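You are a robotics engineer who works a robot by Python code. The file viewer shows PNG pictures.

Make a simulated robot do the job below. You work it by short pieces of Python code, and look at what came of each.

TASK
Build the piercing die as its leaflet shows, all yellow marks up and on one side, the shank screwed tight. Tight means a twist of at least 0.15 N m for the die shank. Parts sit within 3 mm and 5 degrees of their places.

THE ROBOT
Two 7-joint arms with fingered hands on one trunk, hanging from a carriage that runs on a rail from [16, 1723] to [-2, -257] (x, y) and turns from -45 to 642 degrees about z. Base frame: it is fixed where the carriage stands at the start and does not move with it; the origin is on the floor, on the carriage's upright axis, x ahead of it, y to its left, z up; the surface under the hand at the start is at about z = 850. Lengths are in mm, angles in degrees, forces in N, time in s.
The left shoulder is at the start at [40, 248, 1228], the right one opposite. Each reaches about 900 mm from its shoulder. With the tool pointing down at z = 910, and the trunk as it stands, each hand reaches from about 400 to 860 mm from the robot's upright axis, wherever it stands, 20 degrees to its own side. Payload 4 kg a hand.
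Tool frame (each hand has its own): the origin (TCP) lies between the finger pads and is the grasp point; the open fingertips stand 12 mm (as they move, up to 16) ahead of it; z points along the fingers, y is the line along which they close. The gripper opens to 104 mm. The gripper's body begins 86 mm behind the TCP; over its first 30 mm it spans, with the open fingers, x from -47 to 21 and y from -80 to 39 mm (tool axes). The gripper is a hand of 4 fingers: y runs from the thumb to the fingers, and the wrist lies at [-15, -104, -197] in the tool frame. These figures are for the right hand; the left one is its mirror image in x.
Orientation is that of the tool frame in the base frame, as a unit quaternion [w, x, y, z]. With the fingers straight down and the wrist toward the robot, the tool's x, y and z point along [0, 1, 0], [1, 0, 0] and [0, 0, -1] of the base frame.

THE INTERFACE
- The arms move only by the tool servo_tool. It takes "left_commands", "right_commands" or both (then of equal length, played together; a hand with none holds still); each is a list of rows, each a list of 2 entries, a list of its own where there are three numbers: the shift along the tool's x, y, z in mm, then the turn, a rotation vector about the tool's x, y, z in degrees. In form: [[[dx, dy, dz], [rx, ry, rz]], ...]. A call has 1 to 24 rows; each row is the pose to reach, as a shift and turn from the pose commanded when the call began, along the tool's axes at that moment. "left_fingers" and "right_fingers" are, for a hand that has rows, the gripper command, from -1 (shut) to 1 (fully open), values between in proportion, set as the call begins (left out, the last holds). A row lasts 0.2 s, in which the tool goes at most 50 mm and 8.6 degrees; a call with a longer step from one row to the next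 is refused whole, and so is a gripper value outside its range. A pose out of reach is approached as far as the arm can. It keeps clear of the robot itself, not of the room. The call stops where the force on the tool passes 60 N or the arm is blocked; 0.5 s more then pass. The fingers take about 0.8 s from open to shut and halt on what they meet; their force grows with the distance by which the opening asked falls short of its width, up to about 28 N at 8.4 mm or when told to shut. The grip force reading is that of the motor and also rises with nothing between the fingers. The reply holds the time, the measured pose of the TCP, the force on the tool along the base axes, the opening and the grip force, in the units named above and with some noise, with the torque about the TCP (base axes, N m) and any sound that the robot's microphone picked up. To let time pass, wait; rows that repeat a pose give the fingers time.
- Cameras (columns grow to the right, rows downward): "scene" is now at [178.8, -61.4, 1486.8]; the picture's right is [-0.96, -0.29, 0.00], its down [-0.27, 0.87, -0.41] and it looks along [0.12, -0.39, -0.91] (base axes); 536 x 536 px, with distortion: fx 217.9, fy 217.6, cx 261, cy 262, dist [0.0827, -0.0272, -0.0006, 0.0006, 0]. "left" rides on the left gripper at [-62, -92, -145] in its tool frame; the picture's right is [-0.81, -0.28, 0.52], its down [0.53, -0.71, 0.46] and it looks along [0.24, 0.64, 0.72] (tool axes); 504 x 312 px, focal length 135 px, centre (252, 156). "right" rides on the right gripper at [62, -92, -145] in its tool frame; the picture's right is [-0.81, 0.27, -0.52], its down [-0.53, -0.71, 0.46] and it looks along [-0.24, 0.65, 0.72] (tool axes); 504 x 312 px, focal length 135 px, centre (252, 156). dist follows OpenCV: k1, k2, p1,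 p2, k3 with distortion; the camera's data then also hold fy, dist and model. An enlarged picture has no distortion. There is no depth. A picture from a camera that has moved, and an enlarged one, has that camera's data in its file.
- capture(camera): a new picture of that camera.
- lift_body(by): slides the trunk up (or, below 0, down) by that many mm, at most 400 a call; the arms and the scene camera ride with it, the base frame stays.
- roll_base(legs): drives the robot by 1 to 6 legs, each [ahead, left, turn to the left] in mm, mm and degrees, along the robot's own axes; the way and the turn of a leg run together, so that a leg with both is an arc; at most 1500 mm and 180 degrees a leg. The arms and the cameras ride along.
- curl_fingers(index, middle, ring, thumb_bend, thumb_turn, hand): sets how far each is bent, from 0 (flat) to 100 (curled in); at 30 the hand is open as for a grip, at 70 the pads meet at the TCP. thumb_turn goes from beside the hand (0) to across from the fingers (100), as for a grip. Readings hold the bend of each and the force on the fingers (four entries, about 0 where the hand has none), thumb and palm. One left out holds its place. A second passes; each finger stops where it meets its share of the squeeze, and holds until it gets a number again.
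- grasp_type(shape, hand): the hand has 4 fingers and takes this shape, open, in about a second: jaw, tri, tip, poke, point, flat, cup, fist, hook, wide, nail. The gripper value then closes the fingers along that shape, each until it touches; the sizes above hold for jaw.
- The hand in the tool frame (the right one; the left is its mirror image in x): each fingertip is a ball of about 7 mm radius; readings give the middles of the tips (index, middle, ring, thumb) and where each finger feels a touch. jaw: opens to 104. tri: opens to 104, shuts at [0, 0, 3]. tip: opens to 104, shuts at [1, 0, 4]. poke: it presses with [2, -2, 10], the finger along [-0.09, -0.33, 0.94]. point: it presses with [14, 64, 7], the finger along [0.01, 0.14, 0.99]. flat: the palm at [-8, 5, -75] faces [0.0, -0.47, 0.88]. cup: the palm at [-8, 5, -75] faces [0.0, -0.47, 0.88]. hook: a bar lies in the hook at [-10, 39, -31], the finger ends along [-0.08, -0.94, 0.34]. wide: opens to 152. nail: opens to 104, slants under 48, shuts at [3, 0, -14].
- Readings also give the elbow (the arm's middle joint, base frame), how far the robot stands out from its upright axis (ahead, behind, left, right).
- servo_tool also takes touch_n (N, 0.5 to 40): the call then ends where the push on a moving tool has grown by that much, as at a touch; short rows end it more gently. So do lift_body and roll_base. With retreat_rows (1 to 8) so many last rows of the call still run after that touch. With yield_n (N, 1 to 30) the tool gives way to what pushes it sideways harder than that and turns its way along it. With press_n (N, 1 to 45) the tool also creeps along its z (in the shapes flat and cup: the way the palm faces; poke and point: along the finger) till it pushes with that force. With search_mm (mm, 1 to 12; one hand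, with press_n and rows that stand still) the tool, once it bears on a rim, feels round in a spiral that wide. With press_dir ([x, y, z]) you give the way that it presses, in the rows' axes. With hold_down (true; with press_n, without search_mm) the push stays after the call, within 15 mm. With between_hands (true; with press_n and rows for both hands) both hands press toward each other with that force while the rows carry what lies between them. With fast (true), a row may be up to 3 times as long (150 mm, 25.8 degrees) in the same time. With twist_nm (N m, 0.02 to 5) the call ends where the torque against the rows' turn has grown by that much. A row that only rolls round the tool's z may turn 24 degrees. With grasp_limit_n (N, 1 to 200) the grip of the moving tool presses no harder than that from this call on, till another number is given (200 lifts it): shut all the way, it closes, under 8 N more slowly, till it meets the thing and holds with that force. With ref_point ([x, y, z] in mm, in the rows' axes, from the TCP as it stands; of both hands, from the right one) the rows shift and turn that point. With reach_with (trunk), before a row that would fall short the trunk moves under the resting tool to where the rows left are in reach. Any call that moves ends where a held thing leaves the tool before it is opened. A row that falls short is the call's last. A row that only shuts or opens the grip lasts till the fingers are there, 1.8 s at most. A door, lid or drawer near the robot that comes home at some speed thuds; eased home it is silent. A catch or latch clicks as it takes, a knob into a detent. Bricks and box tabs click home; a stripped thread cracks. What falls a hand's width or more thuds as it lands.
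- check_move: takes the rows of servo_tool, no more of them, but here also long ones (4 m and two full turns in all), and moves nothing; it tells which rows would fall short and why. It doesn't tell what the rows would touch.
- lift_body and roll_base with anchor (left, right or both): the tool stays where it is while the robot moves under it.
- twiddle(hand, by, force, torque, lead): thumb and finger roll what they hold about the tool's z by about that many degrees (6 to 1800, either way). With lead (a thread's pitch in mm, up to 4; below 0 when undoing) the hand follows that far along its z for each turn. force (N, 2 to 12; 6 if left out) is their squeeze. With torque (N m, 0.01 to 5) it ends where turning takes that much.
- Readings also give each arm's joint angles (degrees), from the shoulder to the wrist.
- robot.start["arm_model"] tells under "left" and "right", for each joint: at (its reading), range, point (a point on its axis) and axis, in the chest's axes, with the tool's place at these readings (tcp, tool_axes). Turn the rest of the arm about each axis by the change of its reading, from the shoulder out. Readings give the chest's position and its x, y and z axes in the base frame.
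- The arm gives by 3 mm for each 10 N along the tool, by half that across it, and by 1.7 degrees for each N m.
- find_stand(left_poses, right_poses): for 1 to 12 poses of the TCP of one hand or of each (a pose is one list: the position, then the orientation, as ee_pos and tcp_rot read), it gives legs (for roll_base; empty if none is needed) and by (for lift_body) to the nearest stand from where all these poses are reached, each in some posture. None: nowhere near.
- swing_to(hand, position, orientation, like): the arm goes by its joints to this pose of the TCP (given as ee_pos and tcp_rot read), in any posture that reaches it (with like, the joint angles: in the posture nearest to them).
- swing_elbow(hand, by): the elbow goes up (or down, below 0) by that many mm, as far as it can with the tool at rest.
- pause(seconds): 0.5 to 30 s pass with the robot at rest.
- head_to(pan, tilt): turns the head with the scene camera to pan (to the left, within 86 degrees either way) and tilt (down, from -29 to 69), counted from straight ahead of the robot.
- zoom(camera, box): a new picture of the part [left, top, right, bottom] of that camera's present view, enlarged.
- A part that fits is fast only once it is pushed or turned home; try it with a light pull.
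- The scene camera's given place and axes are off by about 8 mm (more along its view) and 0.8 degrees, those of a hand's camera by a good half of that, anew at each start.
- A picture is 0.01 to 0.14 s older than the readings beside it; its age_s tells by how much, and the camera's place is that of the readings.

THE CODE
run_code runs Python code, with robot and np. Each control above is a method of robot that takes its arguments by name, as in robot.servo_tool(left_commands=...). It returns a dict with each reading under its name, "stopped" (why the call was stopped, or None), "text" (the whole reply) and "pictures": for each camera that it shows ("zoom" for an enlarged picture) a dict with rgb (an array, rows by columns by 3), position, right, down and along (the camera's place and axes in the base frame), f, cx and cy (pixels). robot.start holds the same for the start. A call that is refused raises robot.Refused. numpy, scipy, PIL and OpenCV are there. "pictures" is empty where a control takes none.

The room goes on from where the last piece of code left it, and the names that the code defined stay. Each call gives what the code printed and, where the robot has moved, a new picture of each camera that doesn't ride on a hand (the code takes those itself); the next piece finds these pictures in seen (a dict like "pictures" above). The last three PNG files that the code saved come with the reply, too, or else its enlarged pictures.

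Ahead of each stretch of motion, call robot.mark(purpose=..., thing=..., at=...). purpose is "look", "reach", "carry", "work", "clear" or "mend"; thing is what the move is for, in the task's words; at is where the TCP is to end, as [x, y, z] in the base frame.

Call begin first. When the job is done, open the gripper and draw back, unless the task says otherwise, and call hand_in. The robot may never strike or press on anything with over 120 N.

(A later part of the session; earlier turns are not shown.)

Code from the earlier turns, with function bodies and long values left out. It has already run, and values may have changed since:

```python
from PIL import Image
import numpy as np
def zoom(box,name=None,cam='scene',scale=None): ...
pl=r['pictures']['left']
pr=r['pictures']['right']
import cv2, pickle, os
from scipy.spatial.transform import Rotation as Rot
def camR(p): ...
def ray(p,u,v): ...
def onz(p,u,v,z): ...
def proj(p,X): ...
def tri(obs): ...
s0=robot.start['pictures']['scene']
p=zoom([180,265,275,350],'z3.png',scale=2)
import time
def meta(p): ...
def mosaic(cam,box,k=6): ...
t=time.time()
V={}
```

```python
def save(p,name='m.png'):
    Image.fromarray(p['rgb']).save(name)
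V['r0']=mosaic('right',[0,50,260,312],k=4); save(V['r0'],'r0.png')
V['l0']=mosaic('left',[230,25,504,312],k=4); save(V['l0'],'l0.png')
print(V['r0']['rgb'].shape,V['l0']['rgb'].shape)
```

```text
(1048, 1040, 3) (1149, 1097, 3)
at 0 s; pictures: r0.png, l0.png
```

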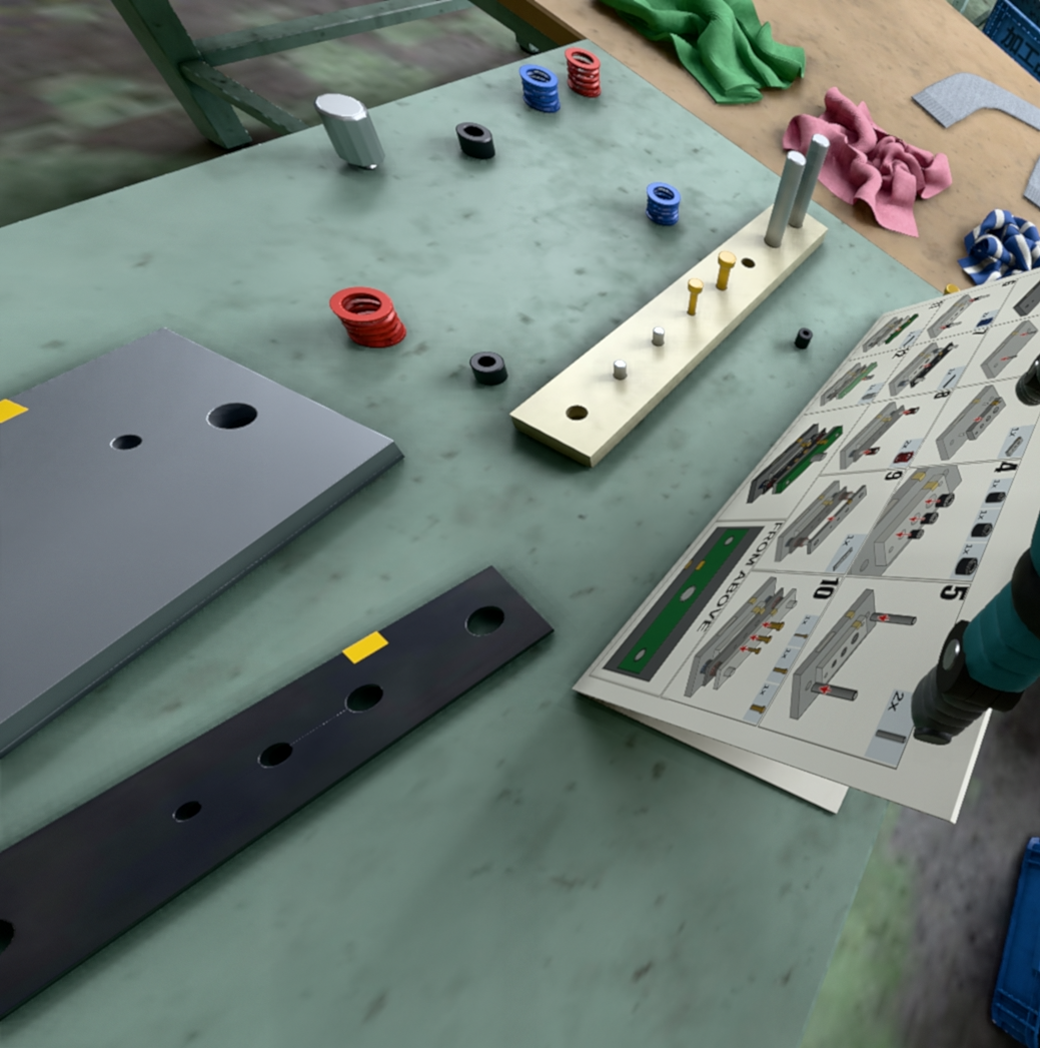

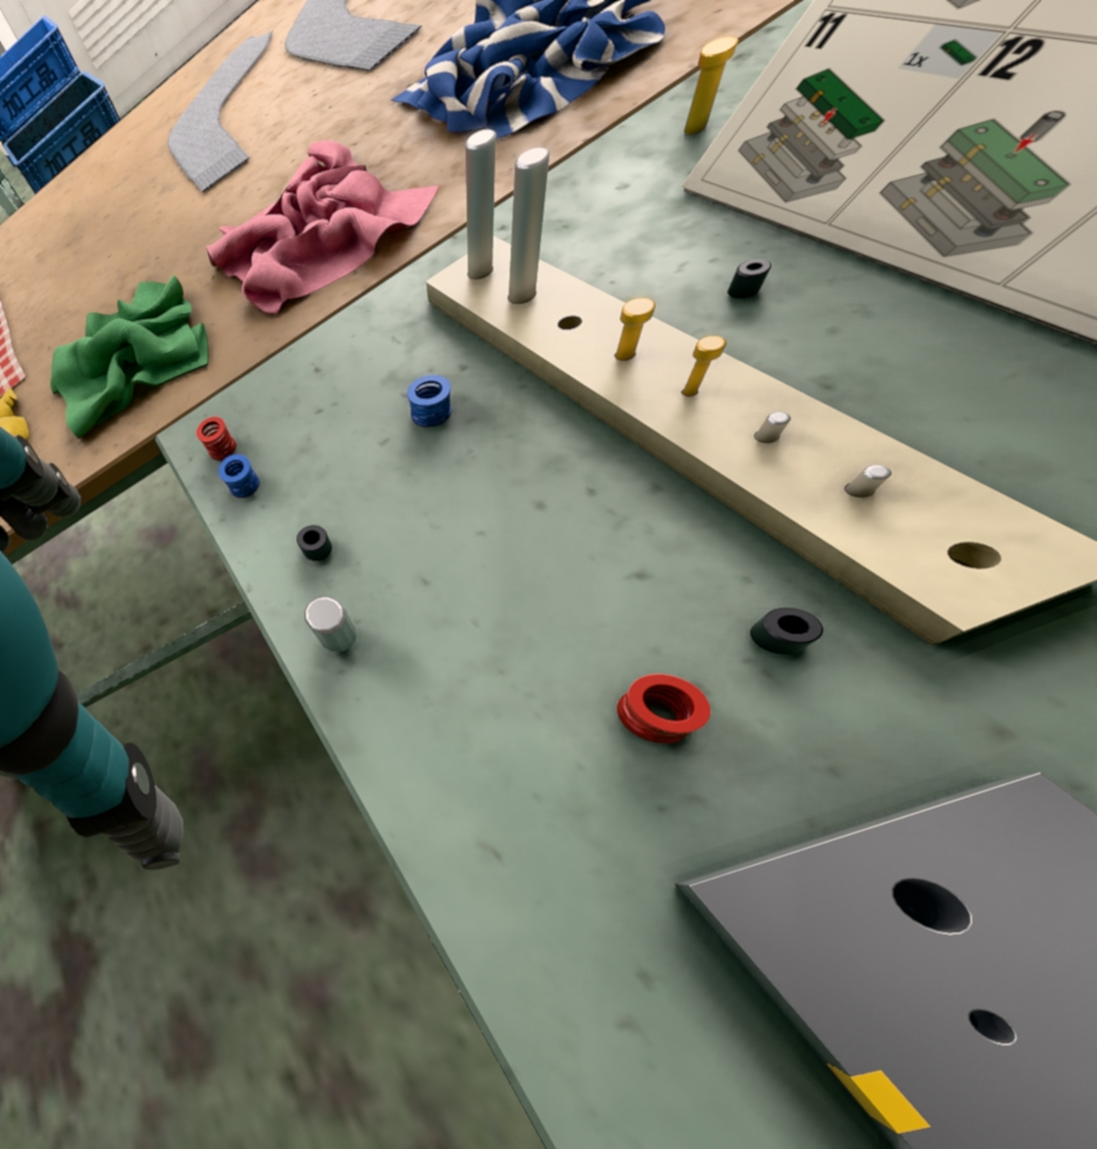

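View /workdir/runs/start0/r0.png

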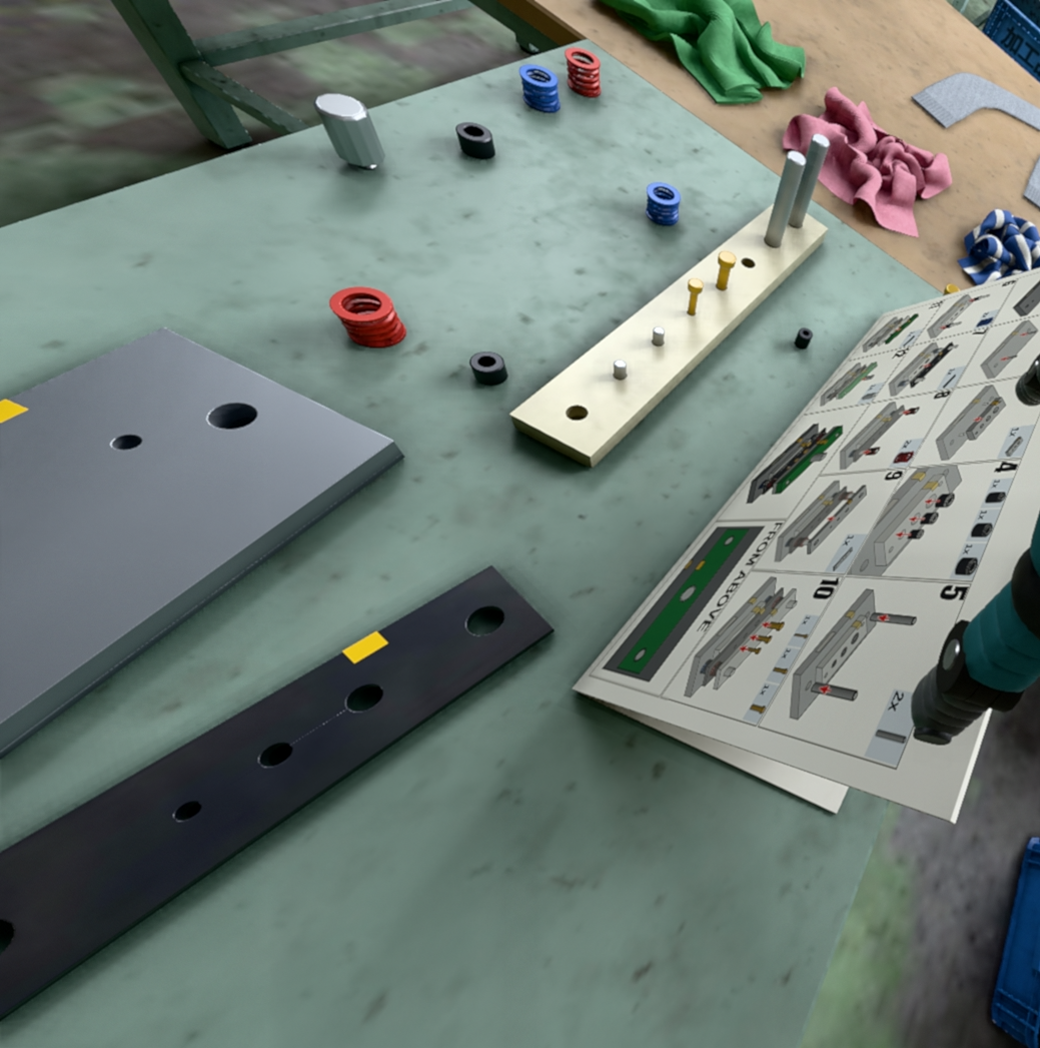

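```python
from scipy.optimize import least_squares
AM=robot.start['arm_model']
def fk(h,q,full=False):
    m=AM[h];R=np.eye(3);t=np.zeros(3);pts=[];axs=[]
    for i in range(7):
        a=np.array(m['axis'][i]);a=a/np.linalg.norm(a);p=np.array(m['point'][i])
        pts.append(R@p+t);axs.append(R@a)
        Ri=Rot.from_rotvec(a*np.radians(q[i]-m['at'][i])).as_matrix()
        t=t+R@(p-Ri@p);R=R@Ri
    T=np.array(m['tool_axes']).T;u,s,vt=np.linalg.svd(T);T=u@vt
    P=R@np.array(m['tcp'])+t
    return (P,R@T,np.array(pts),np.array(axs)) if full else (P,R@T)
def Rz(a): return Rot.from_euler('z',a,degrees=True).as_matrix()
def Rdown(yaw):  # tool y (thumb -> fingers) points along heading yaw
    return Rz(yaw)@np.array([[0,1,0],[1,0,0],[0,0,-1.]])
def railx(y): return -2+(y+257)*18/1980
def ik(h,P,R,stand,q0,margin=3,it=120):
    y,hd,z=stand
    Pc=Rz(-hd)@(np.array(P,float)-[railx(y),y,z]);Rc=Rz(-hd)@R
    rg=np.array(AM[h]['range']);lo=rg[:,0]+margin;hi=rg[:,1]-margin
    q=np.clip(np.array(q0,float),lo,hi)
    for k in range(it):
        p,Rr,pts,axs=fk(h,q,True)
        e=np.r_[(Pc-p)/300,Rot.from_matrix(Rc@Rr.T).as_rotvec()]
        if np.linalg.norm(e)<3e-4: break
        J=np.r_[np.cross(axs,p-pts).T/300,axs.T]
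        w=np.ones(7)
        for _ in range(3):
            Jw=J*w;dq=w*(Jw.T@np.linalg.solve(Jw@Jw.T+1e-3*np.eye(6),e))
            bad=((q<=lo+1e-6)&(dq<0))|((q>=hi-1e-6)&(dq>0))
            if not bad.any(): break
            w[bad]=0
        dq=np.degrees(dq);dq*=min(1,15/max(np.abs(dq).max(),1e-9));q=np.clip(q+dq,lo,hi)
    return q,np.linalg.norm(e)*300
qL0=AM['left']['at'];qR0=AM['right']['at']
s,r_,l=V['s0'],V['r0'],V['l0']
OBS={ # name: {view:(u,v)}
'bPL':dict(s0=(1038.5,818.5),r0=(232,415.5),l0=(932,906)),
'bDL':dict(s0=(1087.5,867),r0=(126,442),l0=(992.5,1027)),
'bPR':dict(s0=(1378.5,921.5)),'bDR':dict(s0=(1318.5,892)),
'bFL':dict(s0=(940,925),r0=(164,327),l0=(689,885)),
'bBL':dict(s0=(1042,693),r0=(392,439),l0=(1040,773)),
'rack8':dict(s0=(960.5,561),r0=(577,412.5),l0=(974,555)),
'rack3':dict(s0=(605,461.5),r0=(748,263),l0=(569.5,322.5)),
'dow2':dict(s0=(877.5,527),r0=(619.5,365),l0=(877,472)),
'dow1':dict(s0=(804.5,507),r0=(658,332),l0=(779,418)),
'punS':dict(s0=(710,463),r0=(695,284),l0=(710,343)),
'punM':dict(s0=(637,442),r0=(727,257),l0=(639,306)),
'punL':dict(s0=(572,133),l0=(719,47)),
'pil1':dict(s0=(323,303),r0=(820,139),l0=(481.5,137)),
'pil2':dict(s0=(400,323),r0=(796.5,158),l0=(533,156)),
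'btnS':dict(s0=(736.5,357),r0=(805,333),l0=(755,267)),
'btnM':dict(s0=(903.5,673.5),r0=(487,361.5),l0=(793,625.5)),
'btnL':dict(s0=(446,867.5),r0=(473.5,132.5),l0=(312,539)),
'red1':dict(s0=(853.5,795),r0=(362,303),l0=(669,703)),
'red2':dict(s0=(156.5,816),r0=(582,58),l0=(211.5,431)),
'blue1':dict(s0=(487,602),r0=(663.5,194),l0=(430,391)),
'blue2':dict(s0=(249.5,851),r0=(538,76),l0=(236,469)),
'shank':dict(s0=(503,947),r0=(340,106),l0=(324,612)),
'stPL':dict(s0=(1235.5,554.5),r0=(484.5,621)),
'st1':dict(s0=(1318.5,608),r0=(364,697.5)),
'st2':dict(s0=(1369.5,640.5),r0=(275,754.5)),
'st3':dict(s0=(1413.5,669.5),r0=(187.5,810.5)),
'leafR':dict(s0=(1301,466),r0=(573,689)),
'leafL':dict(s0=(643,272),l0=(684,188)),
'tabFL':dict(s0=(39,886),r0=(585,41),l0=(156,437)),
}
def corr(p,d):
    q=dict(p);R=camR(p);q['position']=np.array(p['position'])+R@d[:3];R2=R@Rot.from_rotvec(np.radians(d[3:6])).as_matrix()
    q['right'],q['down'],q['along']=R2.T;return q
CAL={'scene':np.zeros(6),'left':np.zeros(6),'right':np.zeros(6)}
names=[n for n in OBS if len(OBS[n])>1]
X0=np.array([tri([(V[k],*uv) for k,uv in OBS[n].items()])[0] for n in names])
def res(x):
    C={'scene':x[:6],'left':x[6:12],'right':x[12:18]};X=x[18:].reshape(-1,3)
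    W={k:corr(V[k],C[V[k]['cam']]) for k in V};out=[]
    for n,P in zip(names,X):
        for k,uv in OBS[n].items(): out+=list((proj(W[k],P)[0]-uv)/0.7)
    out+=list(x[:6]/[4,4,6,.5,.5,.5])+list(x[6:12]/[2.5,2.5,3,.3,.3,.3])+list(x[12:18]/[2.5,2.5,3,.3,.3,.3])
    return np.array(out)
so=least_squares(res,np.r_[np.zeros(18),X0.ravel()]);print(so.x[:18].reshape(3,6),np.sqrt(np.mean(so.fun**2)))
for n,P in zip(names,so.x[18:].reshape(-1,3)):print(n,P)
```

```text
[[ 3.27  2.52 -2.79  0.07  0.79  0.72]
 [ 1.16 -1.81  1.12 -0.   -0.42 -0.13]
 [-0.67 -0.74 -0.62 -0.1  -0.12 -0.19]] 0.8530477190914252
bPL [ 383.77 -169.03  886.74]
bDL [ 353.54 -154.01  886.09]
bFL [ 408.62 -110.72  885.69]
bBL [ 407.44 -227.46  886.34]
rack8 [ 476.16 -284.01  883.8 ]
rack3 [ 681.29 -285.68  884.59]
dow2 [ 517.15 -284.5   898.9 ]
dow1 [ 557.99 -284.8   899.04]
punS [ 599.41 -285.11  922.74]
punM [ 639.81 -285.59  923.64]
punL [ 781.14 -459.01  920.58]
pil1 [ 761.53 -285.7   990.82]
pil2 [ 721.98 -286.13  989.62]
btnS [ 648.4  -366.07  882.37]
btnM [ 478.78 -219.75  881.21]
btnL [639.42 -71.86 882.84]
red1 [ 468.82 -154.61  893.65]
red2 [771.7  -56.07 895.02]
blue1 [ 689.98 -194.95  890.61]
blue2 [724.27 -54.07 891.01]
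shank [573.76 -48.37 913.72]
stPL [ 344.7  -332.3   872.59]
st1 [ 293.91 -315.25  871.88]
st2 [ 263.3  -305.1   871.95]
st3 [ 237.4  -296.31  871.22]
leafR [ 330.32 -395.41  867.92]
leafL [ 738.21 -411.11  870.05]
tabFL [832.79 -11.29 864.73]
at 0 s; pictures: none, as the robot has not moved
```

```python
s0c=corr(s0,so.x[:6]);prc=corr(pr,so.x[12:18])
print('crate',tri([(s0c,275,91),(prc,698/2,552/2)]),tri([(s0c,296,41),(prc,835/2,616/2)]))
print('leaf top',tri([(s0c,254,135),(prc,478/2,511/2)]))
def best(h,P,yaw,stand,seeds):
    b=None
    for q0 in seeds:
        q,e=ik(h,P,Rdown(yaw),stand,q0,margin=5)
        if b is None or e<b[1]-0.2:b=(q,e)
        if e<0.5:break
    return b
SL=[[40,30,-30,90,30,-80,30],qL0,[20,60,-40,100,80,-50,0]];SR=[[40,30,-30,90,30,-80,30],qR0,[20,60,-40,100,80,-50,0]]
T=dict(dow1=(558,-285,900),btnS=(648,-366,880),btnL=(639,-72,880),pil1=(761,-286,1020),red2=(772,-56,890),punL=(781,-459,920),aL=(384,-168,1030),aR=(216,-168,1030),aRlow=(216,-168,905),aC=(300,-168,905))
for st in [(150,-45,1228),(50,-45,1228),(50,-45,1320),(-100,-45,1280),(-257,-45,1280)]:
    print(st)
    for n,P in T.items():
        print('  ',n,[ (yaw,int(best('left',P,yaw,st,SL[:1])[1])) for yaw in (-135,-110,-90,-65,-45,-20,0)])
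```

```text
crate (array([  448.34, -1304.5 ,   808.13]), [9.35, 9.35]) (array([  354.58, -1086.33,  1093.97]), [20.84, 20.84])
leaf top (array([ 325.62, -541.95, 1122.7 ]), [2.46, 2.46])
(150, -45, 1228)
   dow1 [(-135, 12), (-110, 0), (-90, 0), (-65, 0), (-45, 0), (-20, 0), (0, 0)]
   btnS [(-135, 124), (-110, 93), (-90, 70), (-65, 44), (-45, 34), (-20, 44), (0, 66)]
   btnL [(-135, 0), (-110, 0), (-90, 0), (-65, 0), (-45, 0), (-20, 0), (0, 0)]
   pil1 [(-135, 120), (-110, 96), (-90, 68), (-65, 38), (-45, 25), (-20, 28), (0, 46)]
   red2 [(-135, 47), (-110, 19), (-90, 0), (-65, 0), (-45, 0), (-20, 0), (0, 0)]
   punL [(-135, 272), (-110, 244), (-90, 226), (-65, 202), (-45, 178), (-20, 177), (0, 195)]
   aL [(-135, 0), (-110, 0), (-90, 0), (-65, 0), (-45, 0), (-20, 0), (0, 0)]
   aR [(-135, 0), (-110, 0), (-90, 0), (-65, 0), (-45, 0), (-20, 0), (0, 0)]
   aRlow [(-135, 0), (-110, 0), (-90, 0), (-65, 0), (-45, 0), (-20, 0), (0, 34)]
   aC [(-135, 0), (-110, 0), (-90, 0), (-65, 0), (-45, 0), (-20, 0), (0, 11)]
(50, -45, 1228)
   dow1 [(-135, 0), (-110, 0), (-90, 0), (-65, 0), (-45, 0), (-20, 0), (0, 0)]
   btnS [(-135, 57), (-110, 22), (-90, 0), (-65, 0), (-45, 0), (-20, 0), (0, 0)]
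   btnL [(-135, 0), (-110, 0), (-90, 0), (-65, 0), (-45, 0), (-20, 0), (0, 0)]
   pil1 [(-135, 83), (-110, 42), (-90, 24), (-65, 0), (-45, 0), (-20, 0), (0, 0)]
   red2 [(-135, 16), (-110, 0), (-90, 0), (-65, 0), (-45, 0), (-20, 0), (0, 0)]
   punL [(-135, 203), (-110, 172), (-90, 148), (-65, 123), (-45, 104), (-20, 102), (0, 119)]
   aL [(-135, 0), (-110, 0), (-90, 0), (-65, 0), (-45, 0), (-20, 0), (0, 0)]
   aR [(-135, 0), (-110, 13), (-90, 27), (-65, 25), (-45, 8), (-20, 0), (0, 0)]
   aRlow [(-135, 0), (-110, 0), (-90, 4), (-65, 1), (-45, 0), (-20, 0), (0, 1)]
   aC [(-135, 0), (-110, 0), (-90, 0), (-65, 0), (-45, 0), (-20, 0), (0, 0)]
(50, -45, 1320)
   dow1 [(-135, 0), (-110, 0), (-90, 0), (-65, 0), (-45, 0), (-20, 0), (0, 0)]
   btnS [(-135, 86), (-110, 51), (-90, 18), (-65, 0), (-45, 0), (-20, 0), (0, 12)]
   btnL [(-135, 0), (-110, 0), (-90, 0), (-65, 0), (-45, 0), (-20, 0), (0, 0)]
   pil1 [(-135, 87), (-110, 50), (-90, 15), (-65, 0), (-45, 0), (-20, 0), (0, 0)]
   red2 [(-135, 39), (-110, 0), (-90, 0), (-65, 0), (-45, 0), (-20, 0), (0, 0)]
   punL [(-135, 221), (-110, 195), (-90, 177), (-65, 161), (-45, 134), (-20, 121), (0, 137)]
   aL [(-135, 0), (-110, 0), (-90, 0), (-65, 0), (-45, 0), (-20, 0), (0, 0)]
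   aR [(-135, 0), (-110, 1), (-90, 15), (-65, 12), (-45, 0), (-20, 0), (0, 0)]
   aRlow [(-135, 0), (-110, 0), (-90, 0), (-65, 0), (-45, 0), (-20, 0), (0, 0)]
   aC [(-135, 0), (-110, 0), (-90, 0), (-65, 0), (-45, 0), (-20, 0), (0, 0)]
(-100, -45, 1280)
   dow1 [(-135, 0), (-110, 0), (-90, 0), (-65, 0), (-45, 0), (-20, 0), (0, 0)]
   btnS [(-135, 0), (-110, 0), (-90, 0), (-65, 0), (-45, 0), (-20, 0), (0, 0)]
   btnL [(-135, 0), (-110, 0), (-90, 0), (-65, 0), (-45, 0), (-20, 0), (0, 0)]
   pil1 [(-135, 22), (-110, 0), (-90, 0), (-65, 0), (-45, 0), (-20, 0), (0, 0)]
   red2 [(-135, 2), (-110, 0), (-90, 0), (-65, 0), (-45, 0), (-20, 0), (0, 0)]
   punL [(-135, 129), (-110, 84), (-90, 59), (-65, 28), (-45, 6), (-20, 6), (0, 24)]
   aL [(-135, 0), (-110, 23), (-90, 52), (-65, 83), (-45, 95), (-20, 85), (0, 61)]
   aR [(-135, 86), (-110, 122), (-90, 145), (-65, 143), (-45, 120), (-20, 84), (0, 56)]
   aRlow [(-135, 36), (-110, 65), (-90, 82), (-65, 81), (-45, 63), (-20, 34), (0, 10)]
   aC [(-135, 0), (-110, 30), (-90, 53), (-65, 72), (-45, 70), (-20, 47), (0, 23)]
(-257, -45, 1280)
   dow1 [(-135, 0), (-110, 0), (-90, 0), (-65, 0), (-45, 0), (-20, 0), (0, 0)]
   btnS [(-135, 0), (-110, 0), (-90, 0), (-65, 0), (-45, 0), (-20, 0), (0, 0)]
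   btnL [(-135, 0), (-110, 0), (-90, 0), (-65, 0), (-45, 0), (-20, 0), (0, 0)]
   pil1 [(-135, 0), (-110, 0), (-90, 0), (-65, 0), (-45, 0), (-20, 0), (0, 0)]
   red2 [(-135, 16), (-110, 0), (-90, 0), (-65, 0), (-45, 0), (-20, 0), (0, 0)]
   punL [(-135, 54), (-110, 19), (-90, 0), (-65, 0), (-45, 0), (-20, 0), (0, 0)]
   aL [(-135, 19), (-110, 44), (-90, 69), (-65, 104), (-45, 133), (-20, 164), (0, 165)]
   aR [(-135, 147), (-110, 165), (-90, 176), (-65, 194), (-45, 218), (-20, 198), (0, 174)]
   aRlow [(-135, 77), (-110, 88), (-90, 97), (-65, 96), (-45, 93), (-20, 85), (0, 76)]
   aC [(-135, 33), (-110, 50), (-90, 67), (-65, 87), (-45, 104), (-20, 108), (0, 101)]
at 0 s; pictures: none, as the robot has not moved
```

```python
robot.mark(purpose='look',thing='die parts on the table',at=[392,-220,1107])
r=robot.roll_base(legs=[[1,140,-45]]);print(r['text'])
r=robot.head_to(pan=-12,tilt=64);print(r['text'])
LAST=r
```

```text
time: 2.8
left_ee_pos: [382.3, -240.3, 1107.9]
left_tcp_rot: [0.0, 0.927, 0.374, 0.0]
left_wrist_force: [0.1, 0.1, -0.2]
left_torque: [0.02, 0.0, 0.0]
left_gripper_width: 103.6
left_grasp_force: 0.3
left_shape: jaw
left_bend: [30.0, 30.0, 30.0, 30.0, 97.0]
left_finger forces: [0.1, 0.0, 0.0, 0.0, 0.0, 0.0]
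left_fingertips: [[-6.2, 57.8, 2.9], [10.4, 58.2, 3.7], [27.8, 60.0, 0.3], [0.0, -58.9, 1.8]]
left_joint angles: [57.9, 10.2, -44.1, 108.4, 23.9, -115.1, 51.2]
left_elbow: [432.0, 89.0, 1074.9]
right_ee_pos: [-86.4, -515.0, 1175.4]
right_tcp_rot: [0.0, 0.927, 0.374, 0.0]
right_wrist_force: [0.2, 0.6, -0.2]
right_torque: [0.0, 0.02, 0.0]
right_gripper_width: 103.8
right_grasp_force: 0.1
right_shape: jaw
right_bend: [30.0, 30.0, 30.0, 30.0, 97.0]
right_finger forces: [0.0, 0.1, 0.1, 0.0, 0.0, 0.0]
right_fingertips: [[6.4, 58.1, 2.5], [-11.2, 59.1, 3.8], [-27.4, 59.0, -0.2], [0.3, -58.4, 2.5]]
right_joint angles: [48.1, 121.2, -38.6, 117.9, 109.5, -55.3, 8.0]
right_elbow: [-419.2, -208.0, 1344.5]
trunk travel left (down, up): [-350.0, 413.0]
robot x, y, heading: [2.8, 126.3, -46.1]
stands out: [604.0, 117.0, 354.0, 610.0]
chest position: [2.6, 125.0, 1228.1]
chest axes: [[0.695, -0.719, -0.0002], [0.719, 0.695, -0.0002], [0.0002, 0.0, 1.0]]
head pan, tilt: [-73.0, 65.6]
time: 4.5
left_ee_pos: [382.5, -240.3, 1108.0]
left_tcp_rot: [0.0, 0.927, 0.374, 0.0]
left_wrist_force: [-0.2, -0.7, 0.2]
left_torque: [-0.03, -0.01, -0.02]
left_gripper_width: 103.6
left_grasp_force: 0.1
left_shape: jaw
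left_bend: [30.0, 30.0, 30.0, 30.0, 97.0]
left_finger forces: [0.1, 0.1, 0.0, 0.0, 0.0, 0.1]
left_fingertips: [[-6.2, 57.8, 2.9], [10.4, 58.2, 3.7], [27.8, 60.0, 0.3], [0.0, -58.9, 1.8]]
left_joint angles: [57.9, 10.2, -44.1, 108.4, 23.9, -115.1, 51.2]
left_elbow: [432.0, 89.0, 1074.9]
right_ee_pos: [-86.3, -514.8, 1175.3]
right_tcp_rot: [0.0, 0.927, 0.374, 0.0]
right_wrist_force: [-0.1, 0.0, 1.0]
right_torque: [0.0, 0.02, 0.04]
right_gripper_width: 103.8
right_grasp_force: 0.0
right_shape: jaw
right_bend: [30.0, 30.0, 30.0, 30.0, 97.0]
right_finger forces: [0.0, 0.1, 0.1, 0.1, 0.0, 0.1]
right_fingertips: [[6.4, 58.1, 2.5], [-11.2, 59.1, 3.8], [-27.4, 59.0, -0.2], [0.3, -58.4, 2.5]]
right_joint angles: [48.1, 121.2, -38.6, 117.9, 109.5, -55.3, 8.0]
right_elbow: [-423.5, -206.9, 1350.3]
trunk travel left (down, up): [-350.0, 413.0]
robot x, y, heading: [2.9, 126.4, -46.1]
stands out: [604.0, 117.0, 354.0, 610.0]
chest position: [2.9, 125.1, 1228.1]
chest axes: [[0.6947, -0.7193, 0.0], [0.7193, 0.6947, 0.0], [0.0, 0.0, 1.0]]
head pan, tilt: [-12.1, 64.0]
at 4 s; pictures: scene
```

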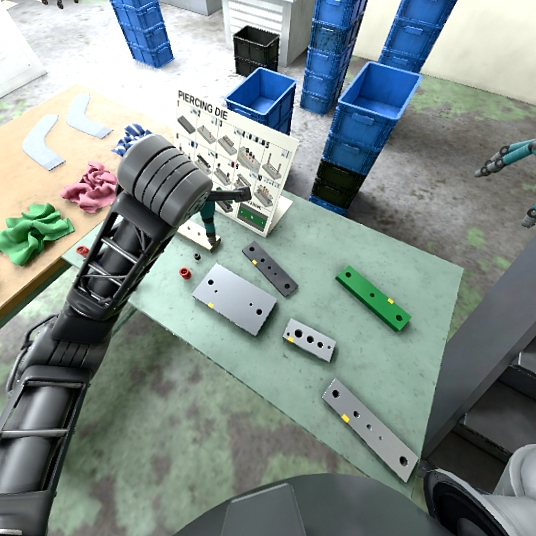

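```python
V['s1']=mosaic('scene',[165,185,470,490]); save(V['s1'],'s1.png');print(V['s1']['rgb'].shape,meta(V['s1']))
pl=robot.capture(camera='left')['pictures']['left'];pr=robot.capture(camera='right')['pictures']['right']
Image.fromarray(np.vstack([pl['rgb'],pr['rgb']])).resize((1008,1248),Image.LANCZOS).save('z1.png')
print(meta(pl),meta(pr))
```

```text
(1773, 1775, 3) {'position': array([ 147.6,  -45.9, 1488.7]), 'right': array([-0.85, -0.53,  0.  ]), 'down': array([-0.47,  0.76, -0.44]), 'along': array([ 0.23, -0.37, -0.9 ]), 'f': 1308, 'cx': 569.8639981805777, 'cy': 458.5460076045627, 'age_s': 0.044, 'cam': 'scene'}
{'position': array([ 274.8, -217. , 1251.9]), 'right': array([-0.77, -0.36, -0.52]), 'down': array([-0.11,  0.88, -0.45]), 'along': array([ 0.62, -0.29, -0.73]), 'f': 134.9, 'cx': 252.0, 'cy': 156.0, 'age_s': 0.032} {'position': array([-104.7, -404.7, 1318.5]), 'right': array([-0.39, -0.76,  0.52]), 'down': array([-0.88,  0.14, -0.46]), 'along': array([ 0.27, -0.63, -0.72]), 'f': 134.9, 'cx': 252.0, 'cy': 156.0, 'age_s': 0.046}
at 4 s; pictures: s1.png, z1.png
```

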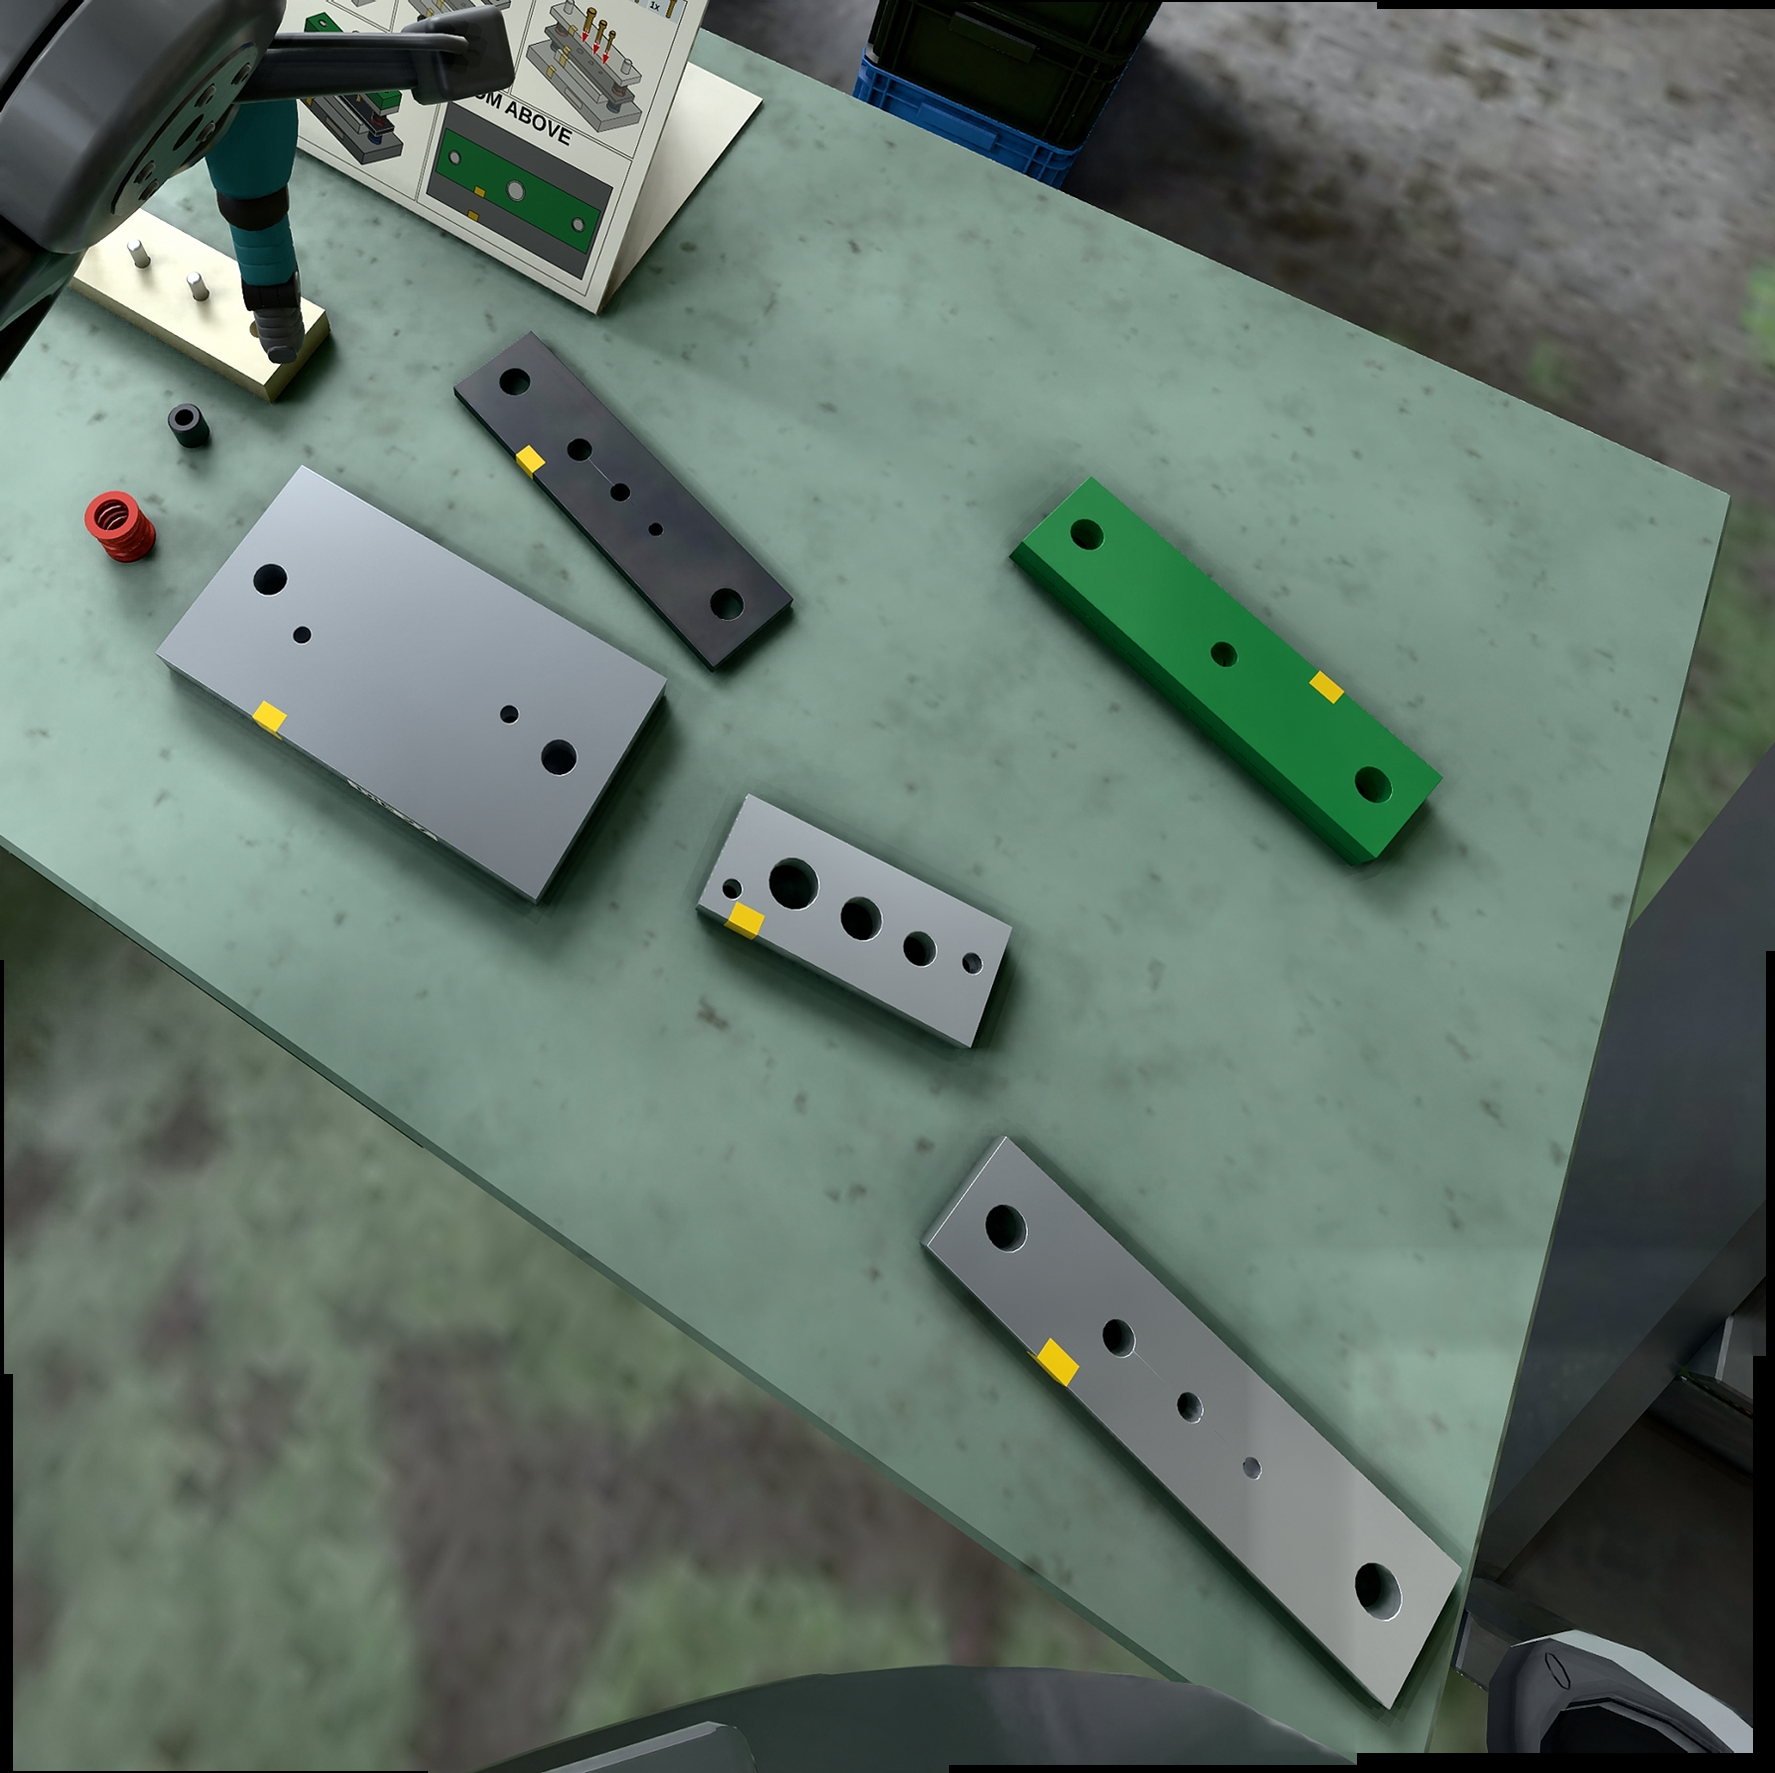

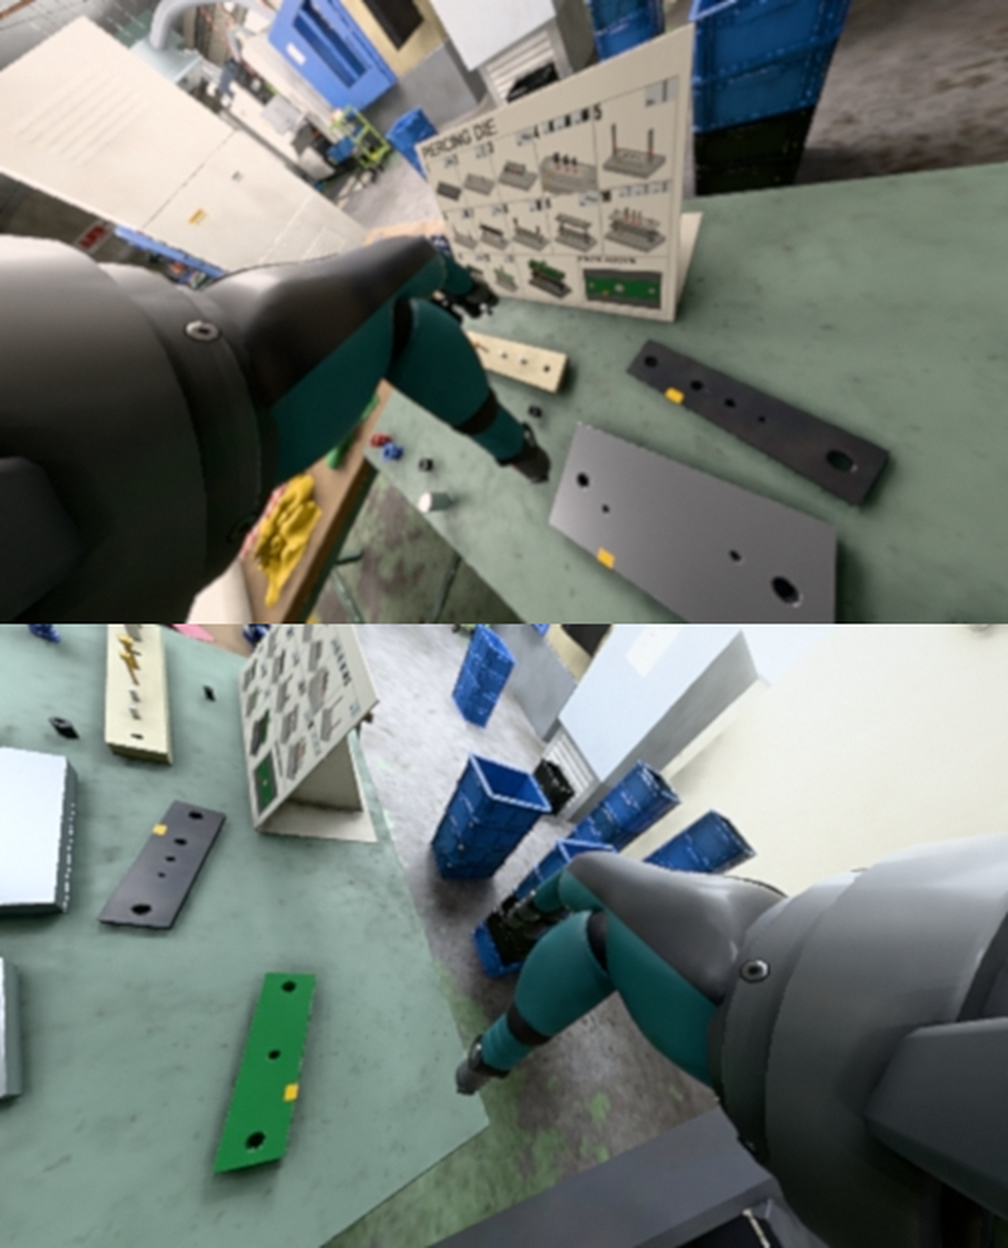

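```python
V['l1']=mosaic('left',[180,125,450,312],k=5); save(V['l1'],'l1.png')
V['r1']=mosaic('right',[0,0,200,290],k=4); save(V['r1'],'r1.png')
zoom([380,200,536,536],'z1.png',scale=1.5)
print(V['l1']['rgb'].shape,V['r1']['rgb'].shape)
```

```text
(935, 1351, 3) (1161, 800, 3)
at 4 s; pictures: l1.png, r1.png, z1.png
```

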